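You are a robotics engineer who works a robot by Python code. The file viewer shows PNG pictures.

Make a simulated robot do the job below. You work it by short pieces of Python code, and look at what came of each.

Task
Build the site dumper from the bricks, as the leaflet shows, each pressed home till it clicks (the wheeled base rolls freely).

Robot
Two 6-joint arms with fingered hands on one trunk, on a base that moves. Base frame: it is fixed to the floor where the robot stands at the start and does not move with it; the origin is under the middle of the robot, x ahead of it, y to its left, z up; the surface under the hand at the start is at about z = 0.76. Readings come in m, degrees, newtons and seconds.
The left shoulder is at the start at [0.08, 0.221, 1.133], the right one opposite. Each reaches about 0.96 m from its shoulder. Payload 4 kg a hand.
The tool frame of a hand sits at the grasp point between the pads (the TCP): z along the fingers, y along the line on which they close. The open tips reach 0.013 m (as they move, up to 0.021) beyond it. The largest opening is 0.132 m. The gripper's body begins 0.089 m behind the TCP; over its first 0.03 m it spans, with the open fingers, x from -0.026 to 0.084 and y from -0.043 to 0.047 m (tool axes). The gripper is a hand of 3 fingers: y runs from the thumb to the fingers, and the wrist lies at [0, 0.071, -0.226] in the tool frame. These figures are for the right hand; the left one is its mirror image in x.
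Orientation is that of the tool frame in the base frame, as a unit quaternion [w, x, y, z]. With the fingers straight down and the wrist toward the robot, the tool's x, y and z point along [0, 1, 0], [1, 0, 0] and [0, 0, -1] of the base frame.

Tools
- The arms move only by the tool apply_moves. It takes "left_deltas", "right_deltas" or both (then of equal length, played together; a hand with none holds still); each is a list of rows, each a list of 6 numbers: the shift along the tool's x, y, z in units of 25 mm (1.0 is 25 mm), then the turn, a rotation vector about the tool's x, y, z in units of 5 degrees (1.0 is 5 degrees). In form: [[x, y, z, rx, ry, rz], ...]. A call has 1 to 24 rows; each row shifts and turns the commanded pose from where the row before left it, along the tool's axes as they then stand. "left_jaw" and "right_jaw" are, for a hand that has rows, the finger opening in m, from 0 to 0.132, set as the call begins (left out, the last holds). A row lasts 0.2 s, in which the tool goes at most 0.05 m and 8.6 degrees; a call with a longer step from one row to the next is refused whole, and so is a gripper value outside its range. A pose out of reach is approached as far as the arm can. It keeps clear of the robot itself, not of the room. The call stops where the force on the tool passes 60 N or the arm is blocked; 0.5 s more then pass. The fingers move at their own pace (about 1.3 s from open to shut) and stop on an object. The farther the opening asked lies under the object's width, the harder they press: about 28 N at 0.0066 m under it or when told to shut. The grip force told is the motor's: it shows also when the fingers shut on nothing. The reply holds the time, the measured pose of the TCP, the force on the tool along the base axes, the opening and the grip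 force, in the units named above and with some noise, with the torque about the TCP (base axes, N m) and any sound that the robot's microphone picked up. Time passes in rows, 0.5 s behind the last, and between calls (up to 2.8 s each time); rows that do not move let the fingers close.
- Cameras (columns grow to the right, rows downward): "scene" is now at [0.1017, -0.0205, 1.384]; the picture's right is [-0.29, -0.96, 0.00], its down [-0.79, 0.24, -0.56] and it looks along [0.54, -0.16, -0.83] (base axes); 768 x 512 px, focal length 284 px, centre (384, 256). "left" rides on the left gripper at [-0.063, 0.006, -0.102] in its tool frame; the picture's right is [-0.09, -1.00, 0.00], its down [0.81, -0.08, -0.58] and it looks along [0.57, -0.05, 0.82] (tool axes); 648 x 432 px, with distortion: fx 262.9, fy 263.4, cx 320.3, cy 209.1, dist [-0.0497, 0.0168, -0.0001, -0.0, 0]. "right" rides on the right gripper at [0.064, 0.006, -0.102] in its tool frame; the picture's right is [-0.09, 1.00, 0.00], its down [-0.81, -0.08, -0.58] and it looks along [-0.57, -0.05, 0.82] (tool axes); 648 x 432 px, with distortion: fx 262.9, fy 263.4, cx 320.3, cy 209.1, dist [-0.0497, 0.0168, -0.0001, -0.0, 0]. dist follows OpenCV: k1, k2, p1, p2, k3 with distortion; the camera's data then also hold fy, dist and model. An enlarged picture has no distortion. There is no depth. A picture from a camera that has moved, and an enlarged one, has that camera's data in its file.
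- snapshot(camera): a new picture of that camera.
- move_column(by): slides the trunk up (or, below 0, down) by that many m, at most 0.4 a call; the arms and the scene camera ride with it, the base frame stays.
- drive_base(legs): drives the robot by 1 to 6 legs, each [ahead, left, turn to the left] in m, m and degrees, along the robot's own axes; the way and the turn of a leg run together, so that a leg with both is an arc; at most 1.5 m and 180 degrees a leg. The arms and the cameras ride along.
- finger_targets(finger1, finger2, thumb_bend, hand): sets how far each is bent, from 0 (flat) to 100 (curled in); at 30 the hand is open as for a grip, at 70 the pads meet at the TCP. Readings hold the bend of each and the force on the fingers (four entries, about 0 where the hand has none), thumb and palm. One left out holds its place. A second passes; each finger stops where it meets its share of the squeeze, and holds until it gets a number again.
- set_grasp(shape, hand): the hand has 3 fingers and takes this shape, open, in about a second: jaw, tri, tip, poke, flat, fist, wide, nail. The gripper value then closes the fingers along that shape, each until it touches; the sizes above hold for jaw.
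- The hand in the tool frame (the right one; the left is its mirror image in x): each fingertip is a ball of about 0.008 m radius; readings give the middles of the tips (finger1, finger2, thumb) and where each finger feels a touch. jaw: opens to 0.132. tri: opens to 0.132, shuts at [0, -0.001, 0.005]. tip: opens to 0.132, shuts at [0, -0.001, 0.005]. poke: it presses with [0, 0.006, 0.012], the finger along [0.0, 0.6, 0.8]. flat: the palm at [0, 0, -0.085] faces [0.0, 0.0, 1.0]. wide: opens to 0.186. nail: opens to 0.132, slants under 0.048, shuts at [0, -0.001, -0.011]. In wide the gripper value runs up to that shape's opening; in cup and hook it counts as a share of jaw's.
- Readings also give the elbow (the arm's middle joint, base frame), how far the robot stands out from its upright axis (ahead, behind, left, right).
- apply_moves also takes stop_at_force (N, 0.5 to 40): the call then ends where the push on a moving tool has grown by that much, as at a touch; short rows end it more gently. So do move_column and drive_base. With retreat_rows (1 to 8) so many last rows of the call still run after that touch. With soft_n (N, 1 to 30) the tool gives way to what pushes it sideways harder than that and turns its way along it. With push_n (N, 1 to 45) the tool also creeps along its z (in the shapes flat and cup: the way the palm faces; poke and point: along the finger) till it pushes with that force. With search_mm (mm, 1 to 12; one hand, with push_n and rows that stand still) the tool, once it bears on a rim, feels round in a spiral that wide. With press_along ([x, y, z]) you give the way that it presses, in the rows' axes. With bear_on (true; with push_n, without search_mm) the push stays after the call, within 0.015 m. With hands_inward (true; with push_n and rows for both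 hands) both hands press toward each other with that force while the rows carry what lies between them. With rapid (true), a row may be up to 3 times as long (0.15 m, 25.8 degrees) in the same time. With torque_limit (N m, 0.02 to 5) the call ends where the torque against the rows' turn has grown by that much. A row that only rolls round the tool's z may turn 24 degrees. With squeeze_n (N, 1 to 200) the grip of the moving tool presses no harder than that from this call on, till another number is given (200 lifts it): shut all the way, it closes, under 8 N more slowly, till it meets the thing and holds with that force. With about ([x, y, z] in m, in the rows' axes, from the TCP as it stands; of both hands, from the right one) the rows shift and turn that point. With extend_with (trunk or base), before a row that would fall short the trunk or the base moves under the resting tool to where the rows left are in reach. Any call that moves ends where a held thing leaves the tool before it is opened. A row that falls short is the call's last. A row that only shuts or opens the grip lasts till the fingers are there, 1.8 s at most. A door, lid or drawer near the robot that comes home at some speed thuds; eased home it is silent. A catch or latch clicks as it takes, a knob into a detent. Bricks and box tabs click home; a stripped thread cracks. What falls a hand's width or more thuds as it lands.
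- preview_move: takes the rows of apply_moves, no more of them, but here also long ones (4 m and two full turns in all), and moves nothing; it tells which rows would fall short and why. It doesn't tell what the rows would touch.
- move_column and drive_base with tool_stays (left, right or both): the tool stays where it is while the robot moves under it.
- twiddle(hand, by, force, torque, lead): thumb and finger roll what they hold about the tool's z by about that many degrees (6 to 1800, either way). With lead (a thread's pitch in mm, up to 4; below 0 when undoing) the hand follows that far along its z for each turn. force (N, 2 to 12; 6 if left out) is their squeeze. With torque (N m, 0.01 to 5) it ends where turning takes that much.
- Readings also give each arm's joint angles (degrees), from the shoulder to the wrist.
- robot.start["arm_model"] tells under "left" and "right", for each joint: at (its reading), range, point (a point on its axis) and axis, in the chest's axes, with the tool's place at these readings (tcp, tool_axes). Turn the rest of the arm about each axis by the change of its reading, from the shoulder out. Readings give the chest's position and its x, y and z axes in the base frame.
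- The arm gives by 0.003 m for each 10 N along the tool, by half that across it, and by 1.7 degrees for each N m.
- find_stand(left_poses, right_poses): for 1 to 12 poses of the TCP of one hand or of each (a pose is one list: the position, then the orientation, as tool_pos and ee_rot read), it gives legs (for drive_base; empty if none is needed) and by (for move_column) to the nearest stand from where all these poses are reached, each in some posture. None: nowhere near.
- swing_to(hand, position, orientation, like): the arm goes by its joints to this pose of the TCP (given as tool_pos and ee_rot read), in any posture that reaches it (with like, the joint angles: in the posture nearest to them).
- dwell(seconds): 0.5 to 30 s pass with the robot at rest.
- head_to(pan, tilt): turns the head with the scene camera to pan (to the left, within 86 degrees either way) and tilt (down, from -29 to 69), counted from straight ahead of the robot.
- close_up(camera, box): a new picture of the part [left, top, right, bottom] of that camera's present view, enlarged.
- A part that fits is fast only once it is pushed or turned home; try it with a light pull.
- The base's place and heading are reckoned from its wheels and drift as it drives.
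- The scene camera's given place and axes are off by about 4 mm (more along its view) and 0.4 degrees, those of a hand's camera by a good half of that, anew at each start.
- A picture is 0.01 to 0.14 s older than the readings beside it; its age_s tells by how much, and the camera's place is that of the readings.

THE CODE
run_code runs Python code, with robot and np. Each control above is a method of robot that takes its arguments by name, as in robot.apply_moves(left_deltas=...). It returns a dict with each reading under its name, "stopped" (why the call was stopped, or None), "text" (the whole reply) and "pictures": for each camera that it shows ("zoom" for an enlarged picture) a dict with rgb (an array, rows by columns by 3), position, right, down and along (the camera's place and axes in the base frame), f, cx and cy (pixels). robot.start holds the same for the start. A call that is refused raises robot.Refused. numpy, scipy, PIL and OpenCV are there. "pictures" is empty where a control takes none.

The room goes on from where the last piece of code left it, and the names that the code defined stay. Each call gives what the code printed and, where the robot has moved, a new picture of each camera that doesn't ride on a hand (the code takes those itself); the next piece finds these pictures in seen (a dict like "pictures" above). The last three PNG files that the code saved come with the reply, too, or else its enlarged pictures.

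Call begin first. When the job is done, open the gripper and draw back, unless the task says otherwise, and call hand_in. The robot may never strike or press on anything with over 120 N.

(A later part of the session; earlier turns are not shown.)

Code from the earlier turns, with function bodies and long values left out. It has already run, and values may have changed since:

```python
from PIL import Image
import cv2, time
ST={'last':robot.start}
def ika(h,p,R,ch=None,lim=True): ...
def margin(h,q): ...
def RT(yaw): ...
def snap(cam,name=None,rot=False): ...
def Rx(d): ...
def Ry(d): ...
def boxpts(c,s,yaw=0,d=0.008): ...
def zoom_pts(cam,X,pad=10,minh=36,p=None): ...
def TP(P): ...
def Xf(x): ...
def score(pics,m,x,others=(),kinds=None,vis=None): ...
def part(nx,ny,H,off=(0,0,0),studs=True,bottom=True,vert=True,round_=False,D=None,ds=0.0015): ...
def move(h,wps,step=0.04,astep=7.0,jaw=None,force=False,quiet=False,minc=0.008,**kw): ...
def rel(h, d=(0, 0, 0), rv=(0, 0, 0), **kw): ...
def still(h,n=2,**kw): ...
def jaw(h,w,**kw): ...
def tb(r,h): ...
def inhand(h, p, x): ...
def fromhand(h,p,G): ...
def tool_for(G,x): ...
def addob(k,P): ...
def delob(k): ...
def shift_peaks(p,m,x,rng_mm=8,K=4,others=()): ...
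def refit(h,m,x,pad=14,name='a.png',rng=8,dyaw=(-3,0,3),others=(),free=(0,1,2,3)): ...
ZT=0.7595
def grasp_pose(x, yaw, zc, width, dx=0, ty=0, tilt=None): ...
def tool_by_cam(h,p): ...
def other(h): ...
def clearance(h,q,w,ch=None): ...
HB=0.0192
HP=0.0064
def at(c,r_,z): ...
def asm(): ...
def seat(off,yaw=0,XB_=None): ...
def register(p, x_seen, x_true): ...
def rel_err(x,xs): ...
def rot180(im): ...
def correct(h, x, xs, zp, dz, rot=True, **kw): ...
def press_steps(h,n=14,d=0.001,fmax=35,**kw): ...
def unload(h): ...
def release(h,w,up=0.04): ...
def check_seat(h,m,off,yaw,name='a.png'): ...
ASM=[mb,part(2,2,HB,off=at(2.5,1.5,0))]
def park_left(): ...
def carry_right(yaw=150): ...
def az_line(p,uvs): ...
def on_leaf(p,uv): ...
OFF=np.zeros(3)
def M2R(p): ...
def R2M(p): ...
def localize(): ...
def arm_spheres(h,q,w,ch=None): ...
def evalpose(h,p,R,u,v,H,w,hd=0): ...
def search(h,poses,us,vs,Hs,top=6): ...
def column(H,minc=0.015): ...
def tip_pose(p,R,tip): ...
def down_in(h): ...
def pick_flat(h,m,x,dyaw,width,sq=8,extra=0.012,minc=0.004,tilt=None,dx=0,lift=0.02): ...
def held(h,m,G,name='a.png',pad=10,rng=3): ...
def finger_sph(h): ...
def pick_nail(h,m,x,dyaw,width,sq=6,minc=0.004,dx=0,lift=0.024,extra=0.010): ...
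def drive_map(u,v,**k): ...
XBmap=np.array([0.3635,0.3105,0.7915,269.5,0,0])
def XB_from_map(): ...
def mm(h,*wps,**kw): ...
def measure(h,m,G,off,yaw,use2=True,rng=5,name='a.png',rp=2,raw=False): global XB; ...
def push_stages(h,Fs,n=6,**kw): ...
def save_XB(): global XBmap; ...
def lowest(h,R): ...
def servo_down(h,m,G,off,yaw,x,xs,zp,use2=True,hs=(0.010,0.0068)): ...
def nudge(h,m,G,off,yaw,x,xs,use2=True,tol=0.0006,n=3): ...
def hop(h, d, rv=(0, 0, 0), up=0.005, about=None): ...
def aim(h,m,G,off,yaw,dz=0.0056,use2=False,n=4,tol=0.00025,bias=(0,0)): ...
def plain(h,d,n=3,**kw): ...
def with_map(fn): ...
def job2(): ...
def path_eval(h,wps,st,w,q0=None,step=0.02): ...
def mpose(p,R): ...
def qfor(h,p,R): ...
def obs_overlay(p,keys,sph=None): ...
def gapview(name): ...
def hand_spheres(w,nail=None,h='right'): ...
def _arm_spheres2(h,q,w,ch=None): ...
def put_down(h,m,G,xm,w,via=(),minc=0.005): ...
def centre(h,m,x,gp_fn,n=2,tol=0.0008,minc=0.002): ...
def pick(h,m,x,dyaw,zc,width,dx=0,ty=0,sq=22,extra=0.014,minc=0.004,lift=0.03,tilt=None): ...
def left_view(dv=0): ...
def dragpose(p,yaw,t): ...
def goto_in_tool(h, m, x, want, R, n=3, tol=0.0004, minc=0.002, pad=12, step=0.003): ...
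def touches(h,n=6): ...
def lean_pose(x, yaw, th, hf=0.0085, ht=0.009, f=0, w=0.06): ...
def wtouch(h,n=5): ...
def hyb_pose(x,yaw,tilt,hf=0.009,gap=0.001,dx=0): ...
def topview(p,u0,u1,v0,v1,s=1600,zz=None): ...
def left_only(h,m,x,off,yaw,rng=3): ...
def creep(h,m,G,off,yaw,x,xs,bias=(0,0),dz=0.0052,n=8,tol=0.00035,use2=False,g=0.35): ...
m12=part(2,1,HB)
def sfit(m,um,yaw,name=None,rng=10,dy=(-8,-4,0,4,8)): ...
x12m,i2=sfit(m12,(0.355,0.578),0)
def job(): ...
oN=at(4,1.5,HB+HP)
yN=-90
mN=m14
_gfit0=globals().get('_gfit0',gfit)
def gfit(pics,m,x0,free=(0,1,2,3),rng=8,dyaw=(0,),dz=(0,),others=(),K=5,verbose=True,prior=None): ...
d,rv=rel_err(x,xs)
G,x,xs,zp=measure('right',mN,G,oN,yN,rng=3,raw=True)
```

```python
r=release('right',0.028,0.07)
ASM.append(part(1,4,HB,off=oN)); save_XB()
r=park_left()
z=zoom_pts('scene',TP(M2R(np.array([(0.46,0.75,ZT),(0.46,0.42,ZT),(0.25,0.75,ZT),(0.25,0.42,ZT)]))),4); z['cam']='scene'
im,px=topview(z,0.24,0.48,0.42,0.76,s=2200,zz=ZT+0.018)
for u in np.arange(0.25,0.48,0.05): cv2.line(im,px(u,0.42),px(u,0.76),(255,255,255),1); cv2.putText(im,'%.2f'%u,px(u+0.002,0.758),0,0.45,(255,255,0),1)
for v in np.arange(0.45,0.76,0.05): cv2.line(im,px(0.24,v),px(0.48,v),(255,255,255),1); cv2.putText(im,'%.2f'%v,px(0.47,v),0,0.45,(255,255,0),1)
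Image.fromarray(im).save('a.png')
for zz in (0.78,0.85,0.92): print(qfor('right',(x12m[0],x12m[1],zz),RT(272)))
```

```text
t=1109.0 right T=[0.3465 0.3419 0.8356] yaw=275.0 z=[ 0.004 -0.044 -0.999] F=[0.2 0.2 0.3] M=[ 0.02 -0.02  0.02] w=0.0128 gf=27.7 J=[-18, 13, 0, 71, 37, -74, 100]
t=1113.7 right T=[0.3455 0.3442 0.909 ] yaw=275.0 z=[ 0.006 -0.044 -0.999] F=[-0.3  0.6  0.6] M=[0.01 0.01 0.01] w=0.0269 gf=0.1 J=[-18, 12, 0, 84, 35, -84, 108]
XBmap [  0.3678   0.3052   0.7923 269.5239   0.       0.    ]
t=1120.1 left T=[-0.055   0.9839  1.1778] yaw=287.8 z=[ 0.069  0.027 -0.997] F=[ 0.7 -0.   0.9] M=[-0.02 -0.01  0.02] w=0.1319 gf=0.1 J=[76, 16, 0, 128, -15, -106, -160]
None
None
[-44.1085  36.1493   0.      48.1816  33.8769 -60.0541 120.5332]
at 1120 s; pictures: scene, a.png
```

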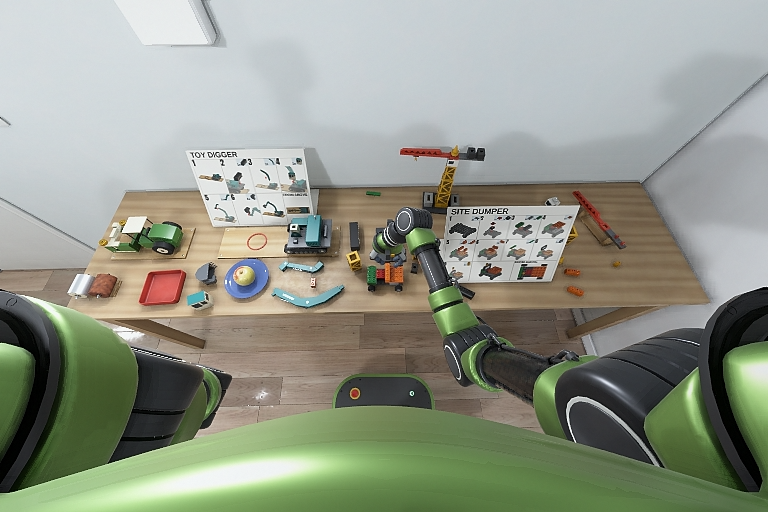

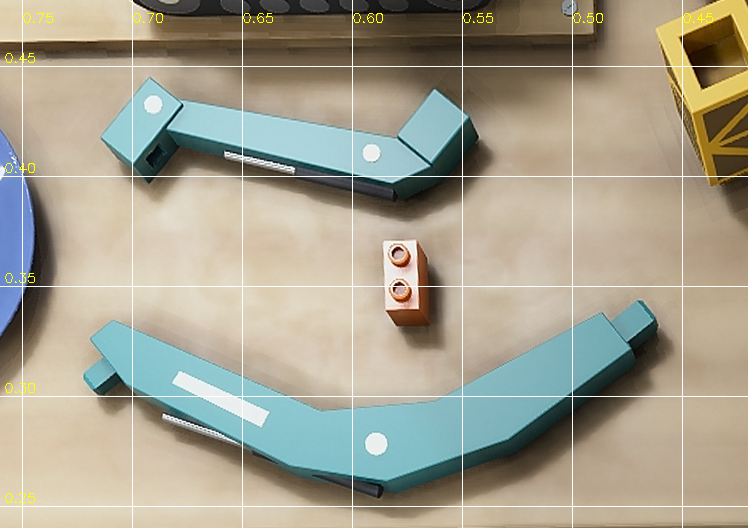

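```python
def line_ob(pts,wd,ht):
    out=[]
    for a,b in zip(pts[:-1],pts[1:]):
        a=np.array(a);b=np.array(b); c=(a+b)/2; out.append(boxpts((c[0],c[1],ZT+ht/2),(np.linalg.norm(b-a),wd,ht),np.degrees(np.arctan2(*(b-a)[::-1])),d=0.006))
    return np.vstack(out)
addob('stick',line_ob([(0.425,0.71),(0.408,0.58),(0.43,0.55)],0.028,0.024))
addob('boom',line_ob([(0.32,0.715),(0.277,0.615),(0.28,0.565),(0.33,0.47)],0.038,0.024))
def dumper_ob(H=0.085): addob('dumper',boxpts((XBmap[0],XBmap[1],ZT+H/2),(0.13,0.09,H),XBmap[3]))
r=rel('right',(0,0,0.04)); dumper_ob()
r=drive_map(-0.13,0.56)
r=mm('right',(x12m[0],x12m[1],0.90,272),(x12m[0],x12m[1],0.85,272),jaw=0.034,squeeze_n=200); r=still('right')
x=np.r_[M2R(x12m[:3]),x12m[3]+OFF[2],0,0]; x,z=refit('right',m12,x,rng=10)
G=pick('right',m12,x,270,0.016,0.016,sq=20,extra=0.014)
```

```text
t=1121.0 right T=[0.3472 0.3447 0.949 ] yaw=275.0 z=[ 0.006 -0.044 -0.999] F=[-0.9 -0.1  0.5] M=[-0.01  0.01  0.02] w=0.0269 gf=0.0 J=[-18, 12, 0, 91, 35, -90, 112]
stand (array([-0.176 ,  0.5584]), 5.800000000000001) None
localize [15.61 56.28  5.9 ] inliers 69 of 186
 map stand [-0.1274  0.5629]
t=1125.5 right T=[0.3048 0.6199 0.8526] yaw=277.7 z=[-0.002 -0.    -1.   ] F=[ 0.3 -0.2  0. ] M=[-0.02  0.01 -0.01] w=0.0326 gf=0.0 J=[-22, 9, 0, 78, 39, -75, 104]
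fit [0.3016 0.6194 0.7596] [7.91 0.   0.  ] score 0.548
fit [0.3024 0.6198 0.7592] [7.74 0.   0.  ] score 0.538
t=1129.8 right T=[0.3014 0.6202 0.7793] yaw=278.0 z=[ 0.006 -0.06  -0.998] F=[-0.4 -0.5  0.1] M=[-0.01 -0.02 -0.02] w=0.031 gf=0.0 J=[-24, 13, 0, 61, 38, -64, 97]
fit [0.3022 0.62   0.7582] [7.6 0.  0. ] score 0.528
 centre err mm [ 1.7 -1.1  1.1]
fit [0.3012 0.618  0.7605] [7.61 0.   0.  ] score 0.530
 centre err mm [-0.3 -0.  -1.5]
t=1133.0 right T=[0.3034 0.6198 0.7803] yaw=278.0 z=[ 0.006 -0.06  -0.998] F=[-0.1  0.9 -0.3] M=[ 0.01  0.   -0.03] w=0.0138 gf=19.7 J=[-24, 14, 0, 60, 38, -65, 97]
  tips [[0.0123, 0.0129, 0.005], [-0.0125, 0.0118, 0.0045], [-0.0002, -0.0152, 0.003]] forces [8.2, 9.4, 0.0, 0.0, 17.6, 0.0] touch [[0.0122, 0.0081, 0.0034], [-0.0112, 0.007, 0.005], [0.0, -0.0081, 0.0038]]
t=1134.3 right T=[0.3037 0.6189 0.8093] yaw=277.9 z=[ 0.006 -0.06  -0.998] F=[-0.6 -0.4  0.1] M=[-0.01  0.03 -0.02] w=0.0138 gf=19.8 J=[-24, 12, 0, 68, 36, -69, 101]
fit [0.3017 0.6196 0.7889] [5.02 1.74 0.78] score 0.555
 in hand [-0.0004 -0.0013  0.0195] up [ 0.01   0.092 -0.996] X [0.999 0.052 0.015]
at 1135 s; pictures: scene, a.png, b.png
```

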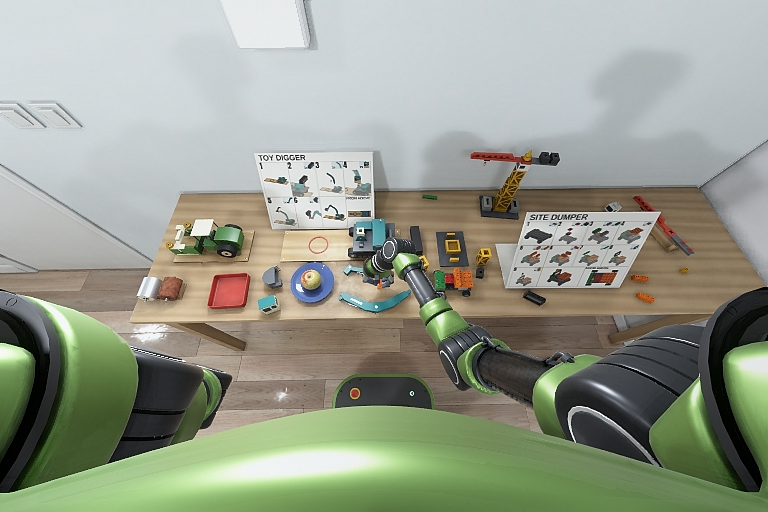

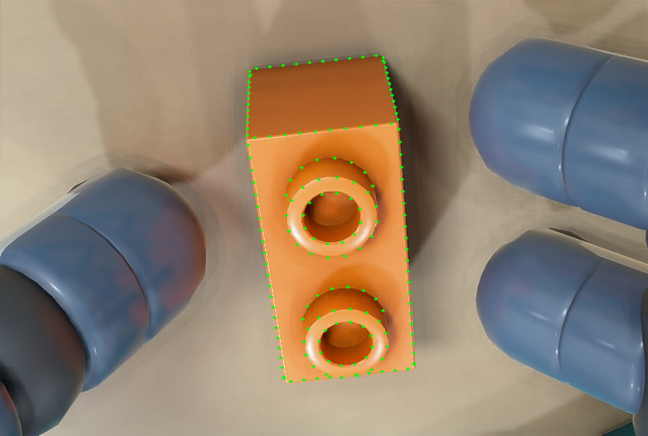

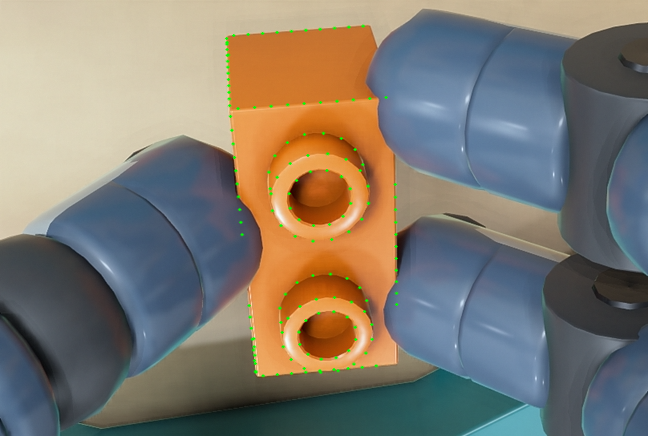

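```python
r=rel('right',(0,0,0.14),step=0.02)
r=drive_map(-0.15,0.315); delob('dumper')
G,x,z=held('right',m12,G,None)
XB=XB_from_map(); oN=at(7,1.5,HB+HP); yN=90; mN=m12
xs=seat(oN,yN); tp,tR=tool_for(G,xs)
r=move('right',[(tp+[0,0,0.10],tR),(tp+[0,0,0.04],tR)],step=0.02,astep=5); r=still('right')
r=left_view(-0.01); r=still('left')
G,x,xs,zp=measure('right',mN,G,oN,yN,rng=8)
```

```text
t=1136.8 right T=[0.3019 0.6185 0.9503] yaw=278.0 z=[ 0.008 -0.058 -0.998] F=[ 0.2 -0.1 -0.5] M=[ 0.01 -0.02  0.02] w=0.0138 gf=20.3 J=[-24, 10, 0, 95, 34, -89, 115]
stand (array([-0.1784,  0.3138]), 5.9) None
localize [15.56 57.1   6.04] inliers 151 of 232
 map stand [-0.154   0.3204]
fit [0.3007 0.3764 0.9302] [5.03 0.88 0.36] score 0.552
 in hand [-0.0004 -0.0013  0.0196] up [ 0.004  0.081 -0.997] X [0.999 0.046 0.008]
t=1141.8 right T=[0.349  0.2988 0.8777] yaw=278.2 z=[ 0.015 -0.079 -0.997] F=[ 1.  -0.2 -0.3] M=[-0.03 -0.02 -0.02] w=0.014 gf=20.5 J=[-13, 11, 0, 81, 35, -85, 99]
t=1147.2 left T=[0.2477 0.5091 0.862 ] yaw=221.1 z=[ 0.277 -0.315 -0.908] F=[-0.   0.4  0.6] M=[ 0.01 -0.04 -0.01] w=0.1319 gf=0.0 J=[-8, -20, 0, 105, -18, -42, -119]
fit [0.3414 0.3584 0.7918] [275.22  -0.02   0.06] score 0.568
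 one view : d mm [ 0.5  -4.85 39.35] rot [-0.84 -0.12  0.11] score 0.496
fit [0.3426 0.3592 0.7921] [275.51  -0.17   0.37] score 0.539
 two views: d mm [ 0.97 -4.93 40.39] rot [-1.17 -0.    0.31]
at 1148 s; pictures: scene, a.png
```

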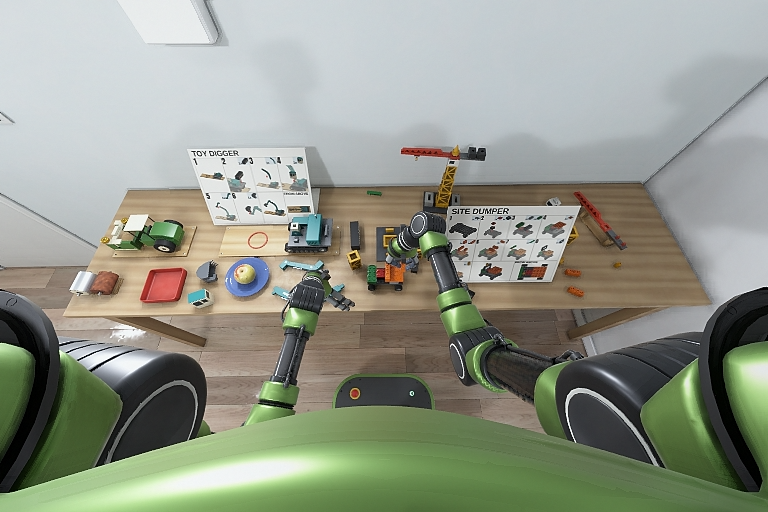

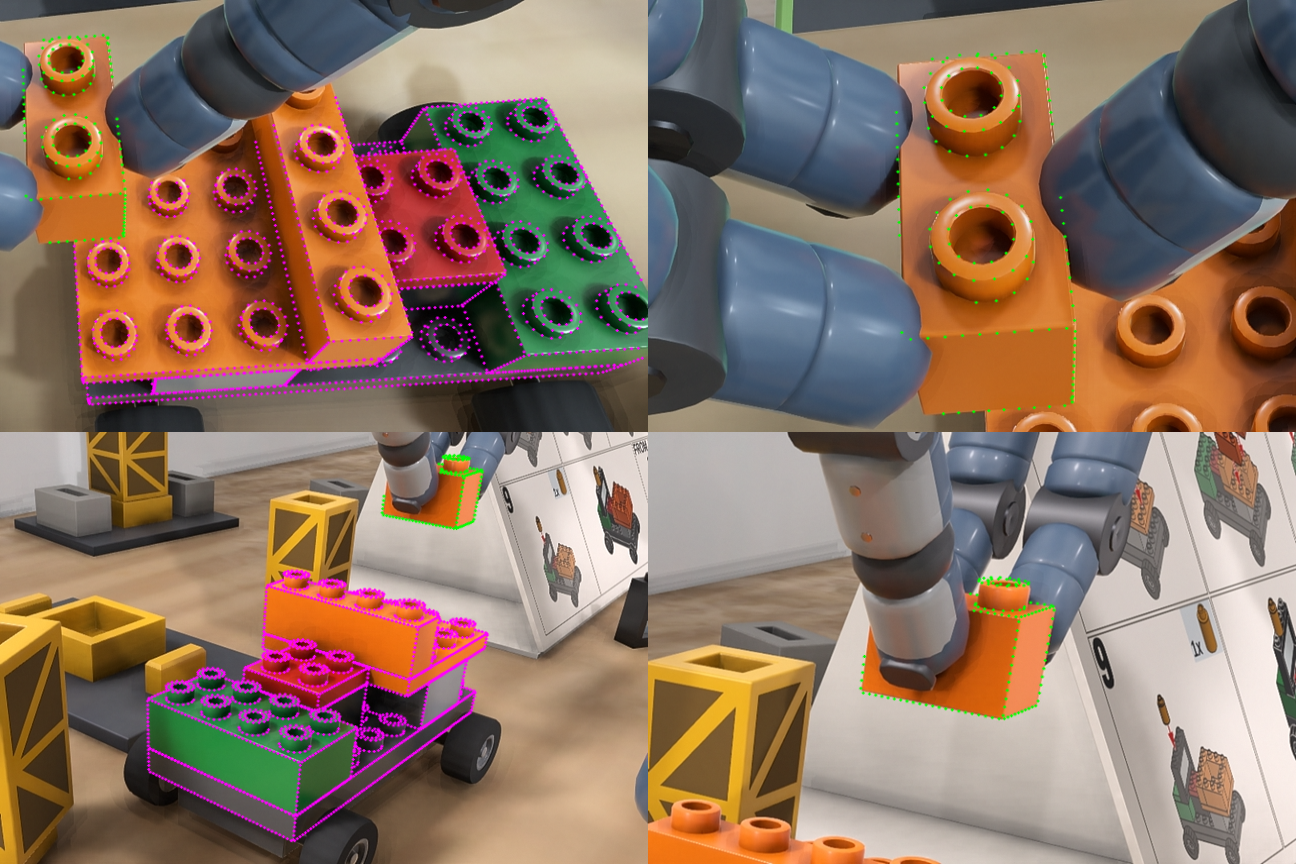

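```python
d,rv=rel_err(x,xs)
r=hop('right',np.r_[-d[:2],0.012-d[2]],-rv*0.8,up=0.0,about=G[0])
G,x,xs,zp=measure('right',mN,G,oN,yN,rng=4,name=None); d,rv=rel_err(x,xs)
r=hop('right',np.r_[-d[:2]*0.7,0.0058-d[2]],-np.where(np.abs(rv)>0.4,rv,0)*0.8,up=0.0,about=G[0])
G,x,xs,zp=measure('right',mN,G,oN,yN,rng=3,name=None)
G,x,xs=creep('right',mN,G,oN,yN,x,xs,dz=0.0050,use2=True,tol=0.0004)
G,x,xs,zp=measure('right',mN,G,oN,yN,rng=3)
```

```text
fit [0.3427 0.3599 0.7925] [275.38   0.01   0.  ] score 0.559
 one view : d mm [-0.86  0.4  10.9 ] rot [ 0.39 -0.37  0.27] score 0.496
fit [0.3427 0.3591 0.7921] [275.52  -0.16   0.38] score 0.528
 two views: d mm [-0.56  0.39 11.47] rot [ 0.28 -0.42  0.18]
fit [0.3415 0.3589 0.7921] [275.3    0.09   0.02] score 0.558
 one view : d mm [-1.47  0.39  5.88] rot [0.25 0.28 0.59] score 0.527
fit [0.3429 0.3587 0.792 ] [275.48  -0.18   0.32] score 0.521
 two views: d mm [-1.    0.42  6.5 ] rot [ 0.16 -0.1   0.35]
fit [0.3415 0.3589 0.7922] [275.29   0.08   0.03] score 0.558
 one view : d mm [-1.46  0.37  5.68] rot [0.21 0.23 0.56] score 0.527
fit [0.3429 0.3586 0.7919] [275.46  -0.19   0.36] score 0.520
 two views: d mm [-0.95  0.42  6.49] rot [ 0.15 -0.02  0.28]
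fit [0.3419 0.3578 0.7917] [275.32  -0.02   0.06] score 0.560
 one view : d mm [-0.75 -0.13  5.3 ] rot [0.18 0.25 0.52] score 0.519
fit [0.3429 0.3588 0.7919] [275.47  -0.18   0.36] score 0.522
 two views: d mm [-0.34 -0.02  5.92] rot [0.28 0.03 0.16]
fit [0.3419 0.3578 0.7917] [275.32  -0.03   0.06] score 0.558
 one view : d mm [-0.75 -0.11  5.3 ] rot [0.2  0.25 0.48] score 0.519
fit [0.343  0.3587 0.7919] [275.46  -0.19   0.35] score 0.522
 two views: d mm [-0.34 -0.01  5.92] rot [0.3  0.06 0.13]
at 1152 s; pictures: scene, a.png
```

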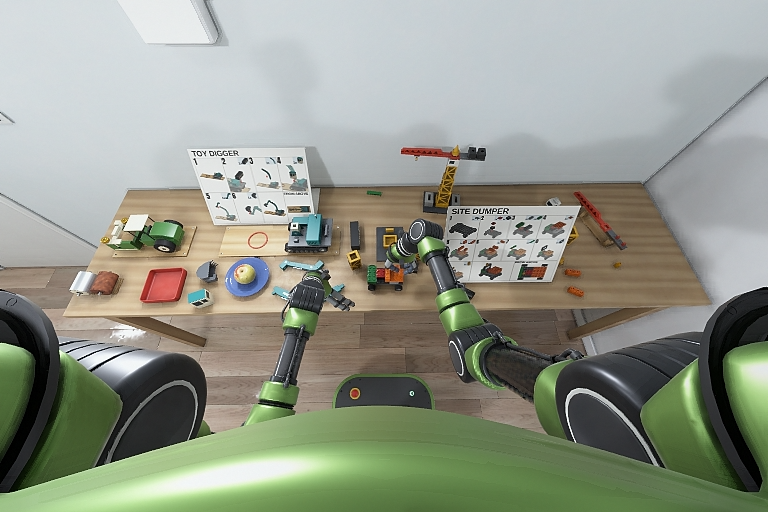

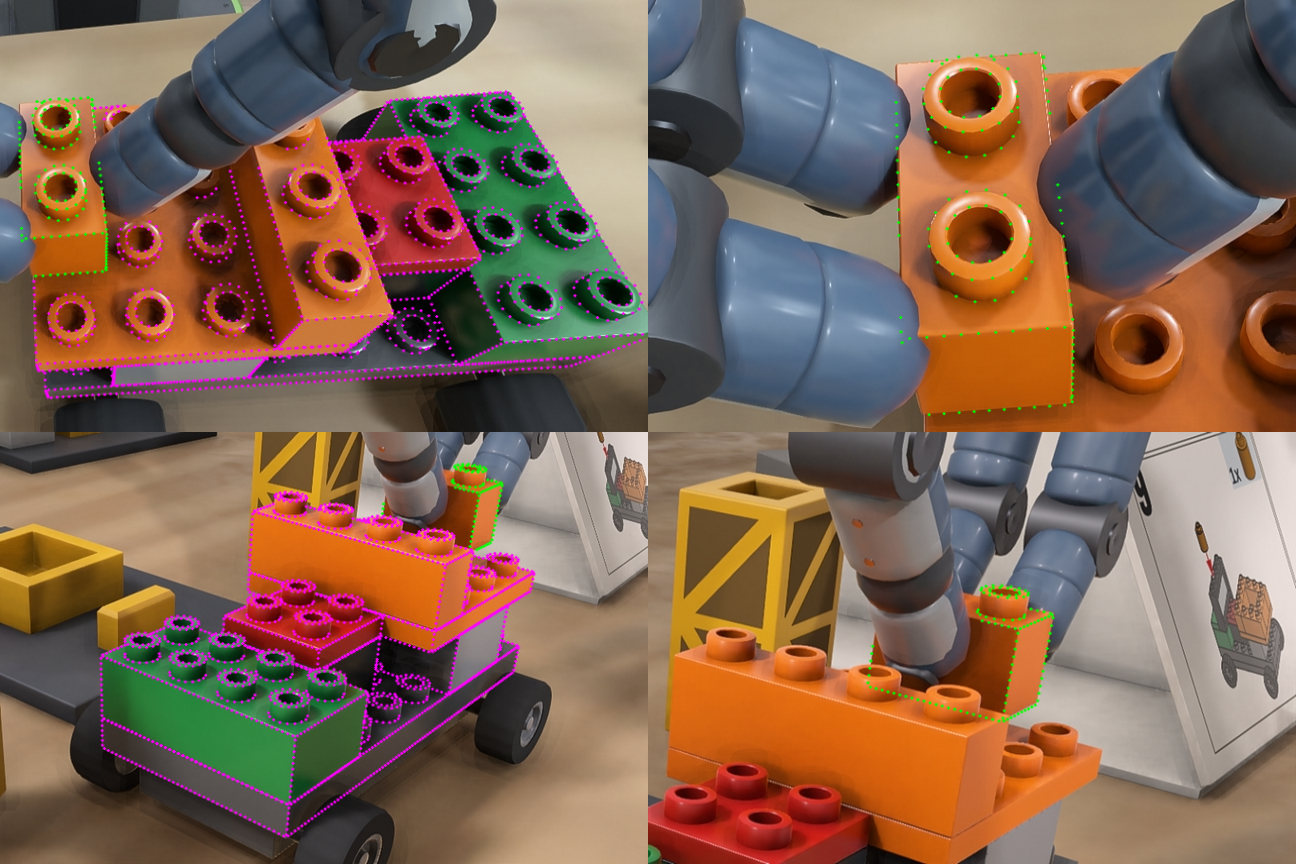

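```python
d,rv=rel_err(x,xs)
r=plain('right',(0.0002,0,-(d[2]-0.0028)),n=4)
G,x,xs,zp=measure('right',mN,G,oN,yN,rng=3,raw=True)
```

```text
t=1153.4 right T=[0.3483 0.3007 0.841 ] yaw=278.1 z=[ 0.007 -0.064 -0.998] F=[ 0.2 -0.3  2.2] M=[-0.03  0.02  0.  ] w=0.014 gf=20.1 J=[-13, 12, 0, 73, 36, -80, 96]
fit [0.3428 0.3581 0.7933] [275.16  -0.01   0.01] score 0.556
 one view : d mm [-0.43 -0.95  3.58] rot [0.53 0.26 0.51] score 0.493
fit [0.3428 0.3589 0.7921] [275.49  -0.17   0.31] score 0.522
 two views: d mm [-0.04 -0.88  4.18] rot [0.59 0.07 0.31]
at 1153 s; pictures: scene, a.png
```

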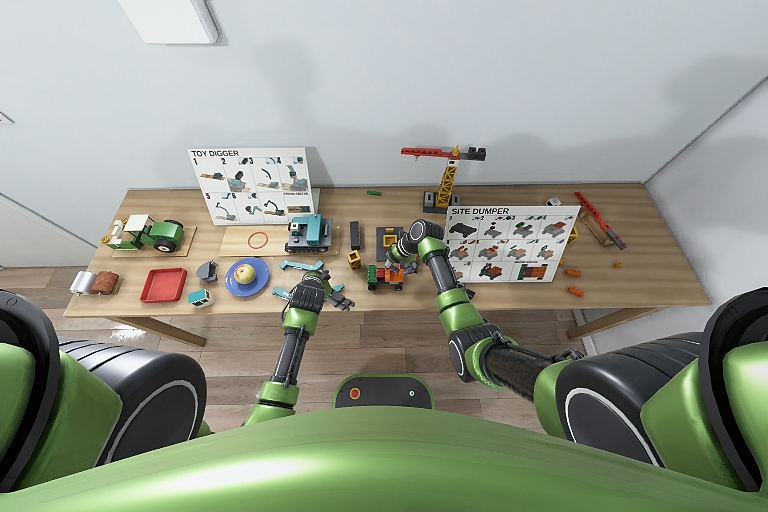

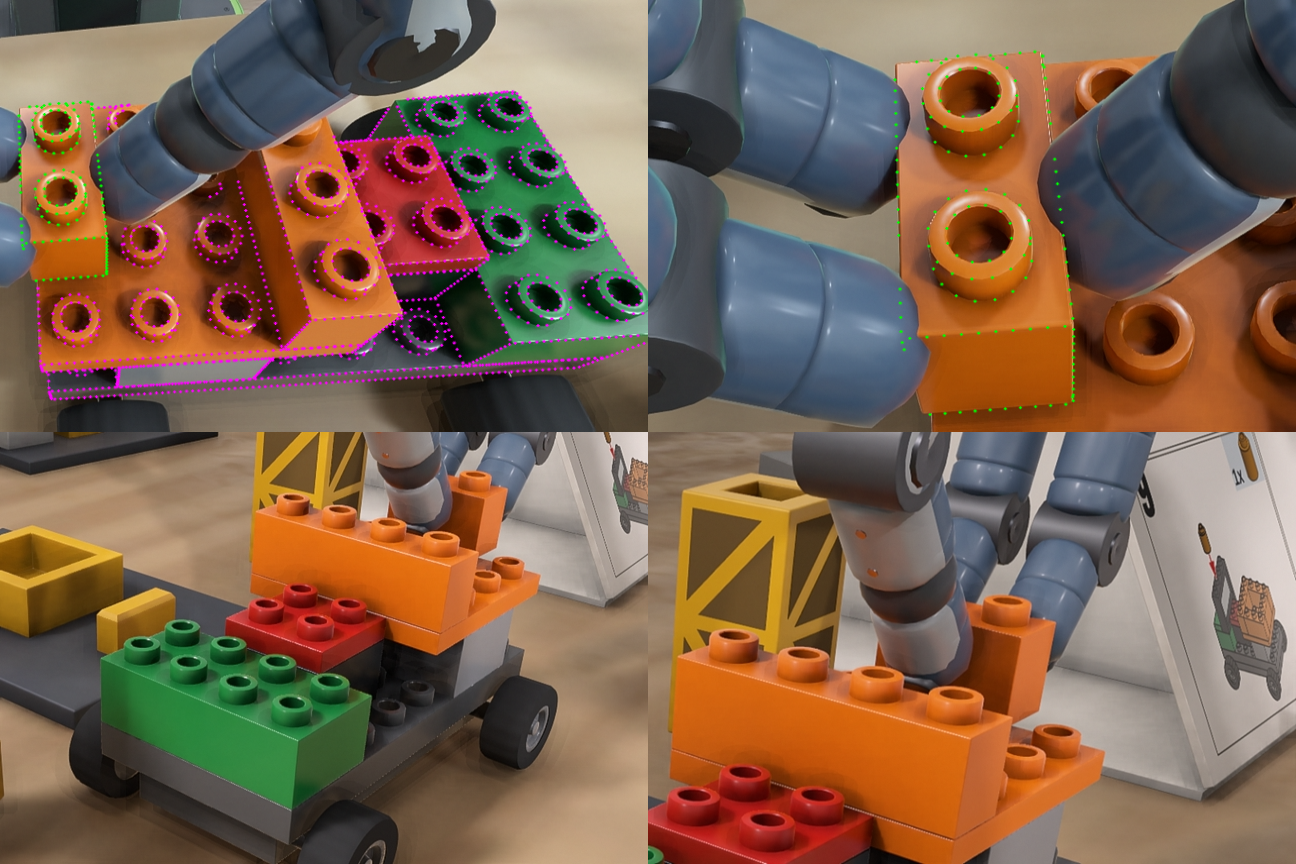

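```python
def land(h,m,G,off,yaw,bias=(0,0),tol=0.00045,use2=True,tries=3,lift=0.0022,zok=0.0039):
    for t in range(tries):
        r=plain(h,(0,0,lift),n=2)
        G,x,xs,zp=measure(h,m,G,off,yaw,use2=use2,rng=3,name=None)
        G,x,xs=creep(h,m,G,off,yaw,x,xs,bias=bias,dz=0.0047,use2=use2,tol=tol)
        d,rv=rel_err(x,xs); r=plain(h,(0,0,-(d[2]-0.0026)),n=4)
        G,x,xs,zp=measure(h,m,G,off,yaw,use2=use2,rng=3,raw=True); d,rv=rel_err(x,xs)
        if np.abs(d[:2]).max()<0.00045 and d[2]<zok: print('landed'); break
    return G,x,xs
G,x,xs=land('right',mN,G,oN,yN,bias=(0.0001,0.0003),zok=0.0041,tries=2)
```

```text
t=1154.4 right T=[0.3492 0.3015 0.8415] yaw=278.1 z=[ 0.007 -0.064 -0.998] F=[ 0.1  0.  -0.1] M=[ 0.07 -0.01  0.06] w=0.014 gf=19.9 J=[-13, 12, 0, 73, 36, -80, 96]
fit [0.3435 0.3569 0.7932] [275.34   0.09   0.06] score 0.559
 one view : d mm [ 0.05 -0.64  4.63] rot [0.08 0.21 0.54] score 0.491
fit [0.3431 0.3576 0.7919] [275.43  -0.22   0.29] score 0.519
 two views: d mm [ 0.57 -0.57  5.37] rot [ 0.09 -0.1   0.23]
fit [0.3428 0.3577 0.7906] [275.35  -0.01  -0.  ] score 0.557
 one view : d mm [-0.4  -0.52  4.05] rot [-0.01  0.23  0.67] score 0.531
fit [0.3431 0.3576 0.7919] [275.43  -0.23   0.29] score 0.519
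 two views: d mm [ 0.06 -0.39  4.64] rot [ 0.18 -0.13  0.32]
fit [0.3427 0.3577 0.7905] [275.34   0.    -0.01] score 0.559
 one view : d mm [-0.33 -0.37  4.08] rot [0.14 0.25 0.51] score 0.532
fit [0.3431 0.3578 0.7919] [275.46  -0.21   0.28] score 0.519
 two views: d mm [ 0.15 -0.32  4.61] rot [ 0.12 -0.18  0.32]
fit [0.3427 0.3576 0.7905] [275.34  -0.02  -0.  ] score 0.558
 one view : d mm [-0.3  -0.4   4.05] rot [0.11 0.24 0.63] score 0.531
fit [0.3431 0.3577 0.7919] [275.44  -0.22   0.28] score 0.520
 two views: d mm [ 0.18 -0.29  4.64] rot [ 0.2  -0.17  0.27]
fit [0.3419 0.3576 0.7923] [275.3    0.05   0.1 ] score 0.557
 one view : d mm [-0.57  0.29  3.44] rot [0.21 0.23 0.42] score 0.528
fit [0.3429 0.3586 0.792 ] [275.5   -0.16   0.31] score 0.522
 two views: d mm [-0.18  0.35  4.09] rot [0.23 0.11 0.21]
t=1158.6 right T=[0.3485 0.3003 0.8407] yaw=278.1 z=[ 0.007 -0.064 -0.998] F=[ 1.2 -0.3  1.5] M=[ 0.    0.02 -0.02] w=0.014 gf=19.7 J=[-13, 12, 0, 73, 36, -80, 96]
fit [0.3427 0.3577 0.7924] [275.27   0.1    0.11] score 0.556
 one view : d mm [-0.57 -0.2   2.73] rot [0.1  0.12 0.36] score 0.516
fit [0.3428 0.3585 0.792 ] [275.45  -0.17   0.31] score 0.521
 two views: d mm [-0.24 -0.13  3.38] rot [0.18 0.11 0.13]
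landed
at 1159 s; pictures: scene, a.png
```

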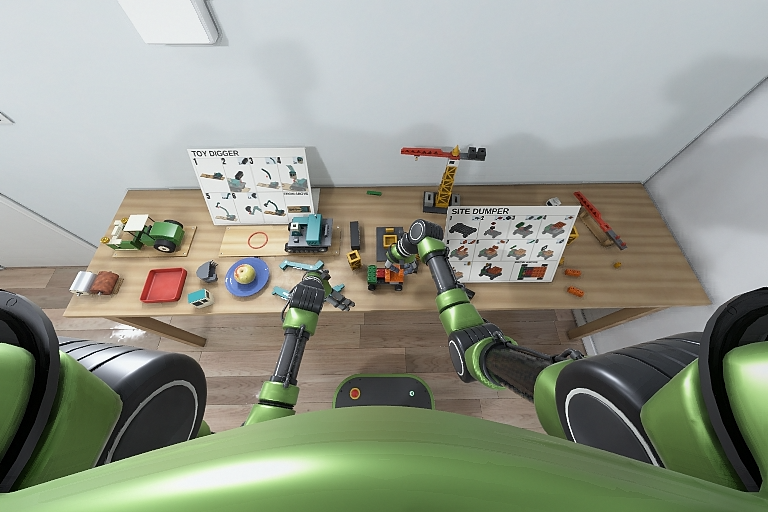

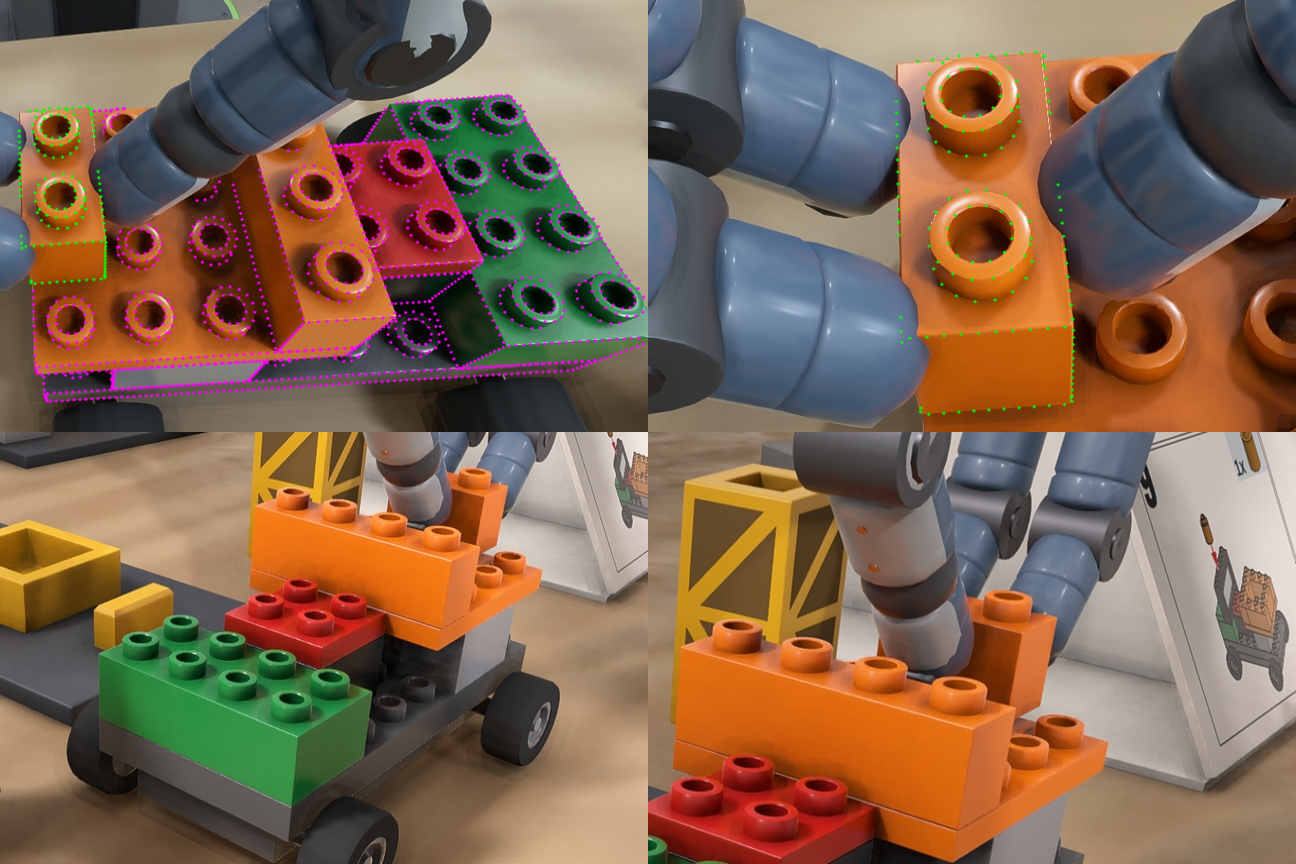

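```python
def left_hold(c,rw,ztop,F=3,R=None):
    R=RT(215+OFF[2])@Ry(25) if R is None else R
    r=jaw('left',0.0,squeeze_n=10); r=still('left',3); tip=np.array(ST['last']['left_fingertips'][0])
    t,Rb=Xf(XB+ST.get('d2',np.zeros(6))); P=t+Rb@at(c,rw,ztop+0.0115)
    p,_=tip_pose(P,R,tip)
    r=move('left',[(p+[0,0,0.035],R),(p+[0,0,0.010],R)],step=0.012,astep=5,minc=0.01); r=still('left',1)
    r=rel('left',(0,0,-0.016),step=0.001,stop_at_force=1.5,minc=0.005)
    r=still('left',5,push_n=F,press_along=down_in('left'),bear_on=True); tb(r,'left'); return r
r=left_hold(0.5,1.5,HB)
tb(r,'right')
G,x,xs,zp=measure('right',mN,G,oN,yN,rng=3,use2=False,raw=True); snap('left','l.png',True)
```

```text
Traceback (most recent call last):
  File "code193", line 9, in <module>
    r=left_hold(0.5,1.5,HB)
  File "code193", line 6, in left_hold
    r=move('left',[(p+[0,0,0.035],R),(p+[0,0,0.010],R)],step=0.012,astep=5,minc=0.01); r=still('left',1)
  File "code41", line 38, in move
    if not ok and not force: raise RuntimeError('path: '+info)
                             ^^^^^^^^^^^^^^^^^^^^^^^^^^^^^^^^^
RuntimeError: path: clearance at 12/16 ('other arm', (0.006, ''))
at 1165 s; pictures: scene
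```

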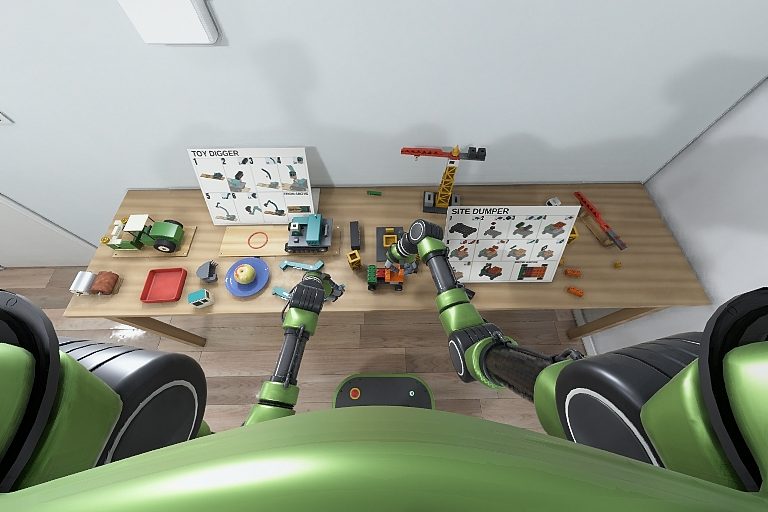

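```python
tip=np.array(ST['last']['left_fingertips'][0]); print(tip)
t,Rb=Xf(XB+ST['d2']); P=t+Rb@at(0.5,1.5,HB+0.0115)
for yaw in (150,165,180,195,215):
    for ty,tx in ((25,0),(32,0),(32,10)):
        R=RT(yaw+OFF[2])@Ry(ty)@Rx(tx); p,_=tip_pose(P,R,tip); out=[]
        for dz in (0,0.03):
            S=[q for q in ika('left',p+[0,0,dz],R) if q[5]<0]
            out.append([(np.round(q).astype(int).tolist(),round(margin('left',q)),clearance('left',q,0.0)[:2]) for q in S])
        print(yaw,ty,tx,out[0], out[1][0][2][0] if out[1] else None)
```

```text
[-0.0114  0.0027  0.0043]
150 25 0 [([-9, 9, 0, 70, 41, -53, 151], 21, [('other arm', (0.013, '')), ('mast1', (0.054, 'hand'))])] ('other arm', (0.008, ''))
150 32 0 [([-6, 12, 0, 65, 50, -56, 147], 25, [('other arm', (0.026, '')), ('mast1', (0.042, 'hand'))])] ('other arm', (0.021, ''))
150 32 10 [([-5, 6, 0, 70, 58, -48, 141], 31, [('other arm', (0.035, '')), ('mast1', (0.041, 'hand'))])] ('other arm', (0.025, ''))
165 25 0 [([-11, 5, 0, 76, 32, -44, 170], 2, [('other arm', (0.012, '')), ('mast1', (0.058, 'hand'))])] None
165 32 0 [([-8, 6, 0, 72, 43, -45, 163], 9, [('other arm', (0.026, '')), ('mast1', (0.045, 'hand'))])] ('other arm', (0.021, ''))
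165 32 10 [([-8, 0, 0, 77, 49, -34, 158], 14, [('other arm', (0.032, '')), ('mast1', (0.053, 'hand'))])] ('other arm', (0.021, ''))
180 25 0 [([-14, 2, 0, 80, 15, -37, -165], 7, [('other arm', (0.011, '')), ('mast1', (0.053, 'hand'))])] ('other arm', (0.005, ''))
180 32 0 [] ('other arm', (0.019, ''))
180 32 10 [([-13, -4, 0, 81, 24, -23, -169], 3, [('other arm', (0.028, '')), ('mast1', (0.049, 'hand'))])] ('other arm', (0.018, ''))
195 25 0 [([-18, 0, 0, 82, -8, -36, -133], 39, [('other arm', (0.011, '')), ('mast1', (0.044, 'hand'))])] ('other arm', (0.005, ''))
195 32 0 [([-15, -2, 0, 82, 4, -30, -140], 32, [('other arm', (0.024, '')), ('mast1', (0.04, 'hand'))])] ('other arm', (0.018, ''))
195 32 10 [([-19, -6, 0, 83, -23, -23, -113], 59, [('other arm', (0.023, '')), ('mast1', (0.044, 'hand'))])] ('other arm', (0.017, ''))
215 25 0 [([-24, -1, 0, 83, -33, -46, -96], 64, [('other arm', (0.011, '')), ('mast1', (0.036, 'hand'))])] ('other arm', (0.005, ''))
215 32 0 [([-22, -4, 0, 84, -32, -37, -93], 62, [('other arm', (0.022, '')), ('mast1', (0.033, 'hand'))])] ('other arm', (0.015, ''))
215 32 10 [([-28, -5, 0, 83, -54, -42, -71], 61, [('other arm', (0.016, '')), ('mast1', (0.042, 'hand'))])] ('other arm', (0.009, ''))
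at 1165 s; pictures: none, as the robot has not moved
```

```python
r=left_hold(0.4,1.5,HB,R=RT(205+OFF[2])@Ry(35))
tb(r,'right')
G,x,xs,zp=measure('right',mN,G,oN,yN,rng=3,use2=False,raw=True); snap('left','l.png',True)
```

```text
t=1171.7 left T=[0.3443 0.4036 0.8421] yaw=210.8 z=[ 0.293 -0.496 -0.817] F=[ 0.2  0.5 -0.9] M=[-0.01  0.01  0.01] w=0.0 gf=9.8 J=[-16, -5, 0, 85, -11, -30, -118]
t=1176.3 left T=[0.3449 0.4021 0.8319] yaw=210.9 z=[ 0.293 -0.492 -0.82 ] F=[-0.8 -1.1 -0.2] M=[0.02 0.02 0.  ] w=0.0 gf=10.3 J=[-16, -4, 0, 83, -12, -28, -118] >> stopped in row 14 (left hand): the force on the tool changed by as much as was asked; the commanded pose now lies on the row's line, as far along as the tool got
t=1177.9 left T=[0.3449 0.4024 0.8316] yaw=211.0 z=[ 0.295 -0.492 -0.819] F=[-0.5  0.6  2. ] M=[ 0.02  0.04 -0.03] w=0.0 gf=10.4 J=[-16, -4, 0, 83, -12, -28, -118]
t=1177.9 right T=[0.3485 0.3004 0.8406] yaw=278.0 z=[ 0.009 -0.063 -0.998] F=[0.2 0.5 2. ] M=[ 0.01  0.02 -0.02] w=0.0134 gf=20.1 J=[-13, 12, 0, 73, 36, -80, 96]
fit [0.3426 0.358  0.7924] [275.18   0.09   0.11] score 0.531
 one view : d mm [-0.53 -0.14  2.55] rot [0.74 0.64 0.26] score 0.505
at 1180 s; pictures: scene, a.png, l.png
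```

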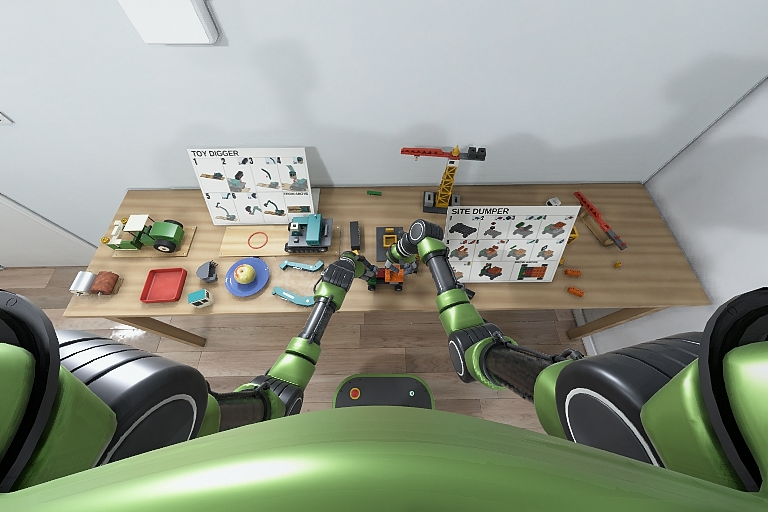

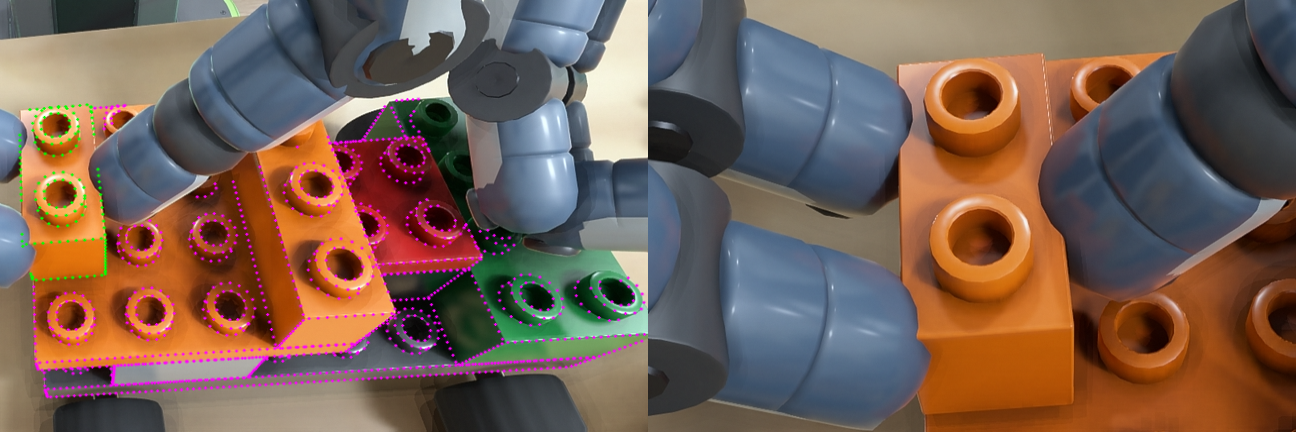

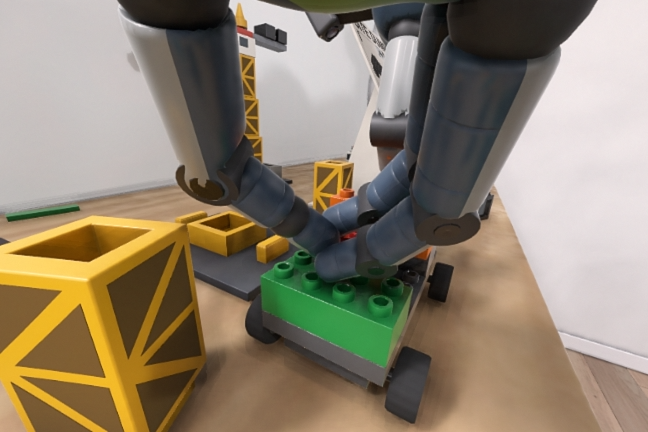

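```python
r=jaw('right',0.0,squeeze_n=26)
r=push_stages('right',(5,9,12,16)); tb(r,'left')
G,x,xs,zp=measure('right',mN,G,oN,yN,rng=3,use2=False,raw=True)
```

```text
t=1184.9 right T=[0.3473 0.3018 0.8393] yaw=278.1 z=[ 0.009 -0.063 -0.998] F=[-0.   0.5  5.2] M=[ 0.03  0.04 -0.01] w=0.0141 gf=25.9 J=[-13, 12, 0, 73, 36, -79, 95]
  tips [[0.0127, 0.0116, 0.0036], [-0.0124, 0.0105, 0.004], [0.0002, -0.0149, 0.0028]] forces [12.1, 12.2, 0.0, 0.0, 25.0, 0.0] touch [[0.0119, 0.0061, 0.0038], [-0.0112, 0.0063, 0.0044], [-0.0003, -0.0089, 0.003]]
t=1186.9 right T=[0.3483 0.3022 0.8358] yaw=278.1 z=[ 0.009 -0.06  -0.998] F=[-2.6  0.9  8.3] M=[ 0.08  0.   -0.01] w=0.0144 gf=26.0 J=[-13, 12, 0, 72, 37, -79, 95] >> heard: click
  tips [[0.0127, 0.0116, 0.0036], [-0.0124, 0.0105, 0.004], [0.0002, -0.0149, 0.0028]] forces [12.3, 13.0, 0.0, 0.0, 27.7, 0.1] touch [[0.0125, 0.0066, 0.0039], [-0.0114, 0.006, 0.0053], [0.0, -0.0105, 0.0037]]
t=1186.9 left T=[0.3441 0.4041 0.8322] yaw=211.0 z=[ 0.295 -0.493 -0.819] F=[ 0.8 -0.8  2.3] M=[-0.02  0.01  0.  ] w=0.0 gf=9.2 J=[-16, -4, 0, 83, -12, -28, -118] >> heard: click
fit [0.3426 0.3583 0.7918] [275.1    0.1    0.03] score 0.525
 one view : d mm [-0.42 -0.23 -0.49] rot [-0.43  0.16  0.55] score 0.491
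at 1188 s; pictures: scene, a.png
```

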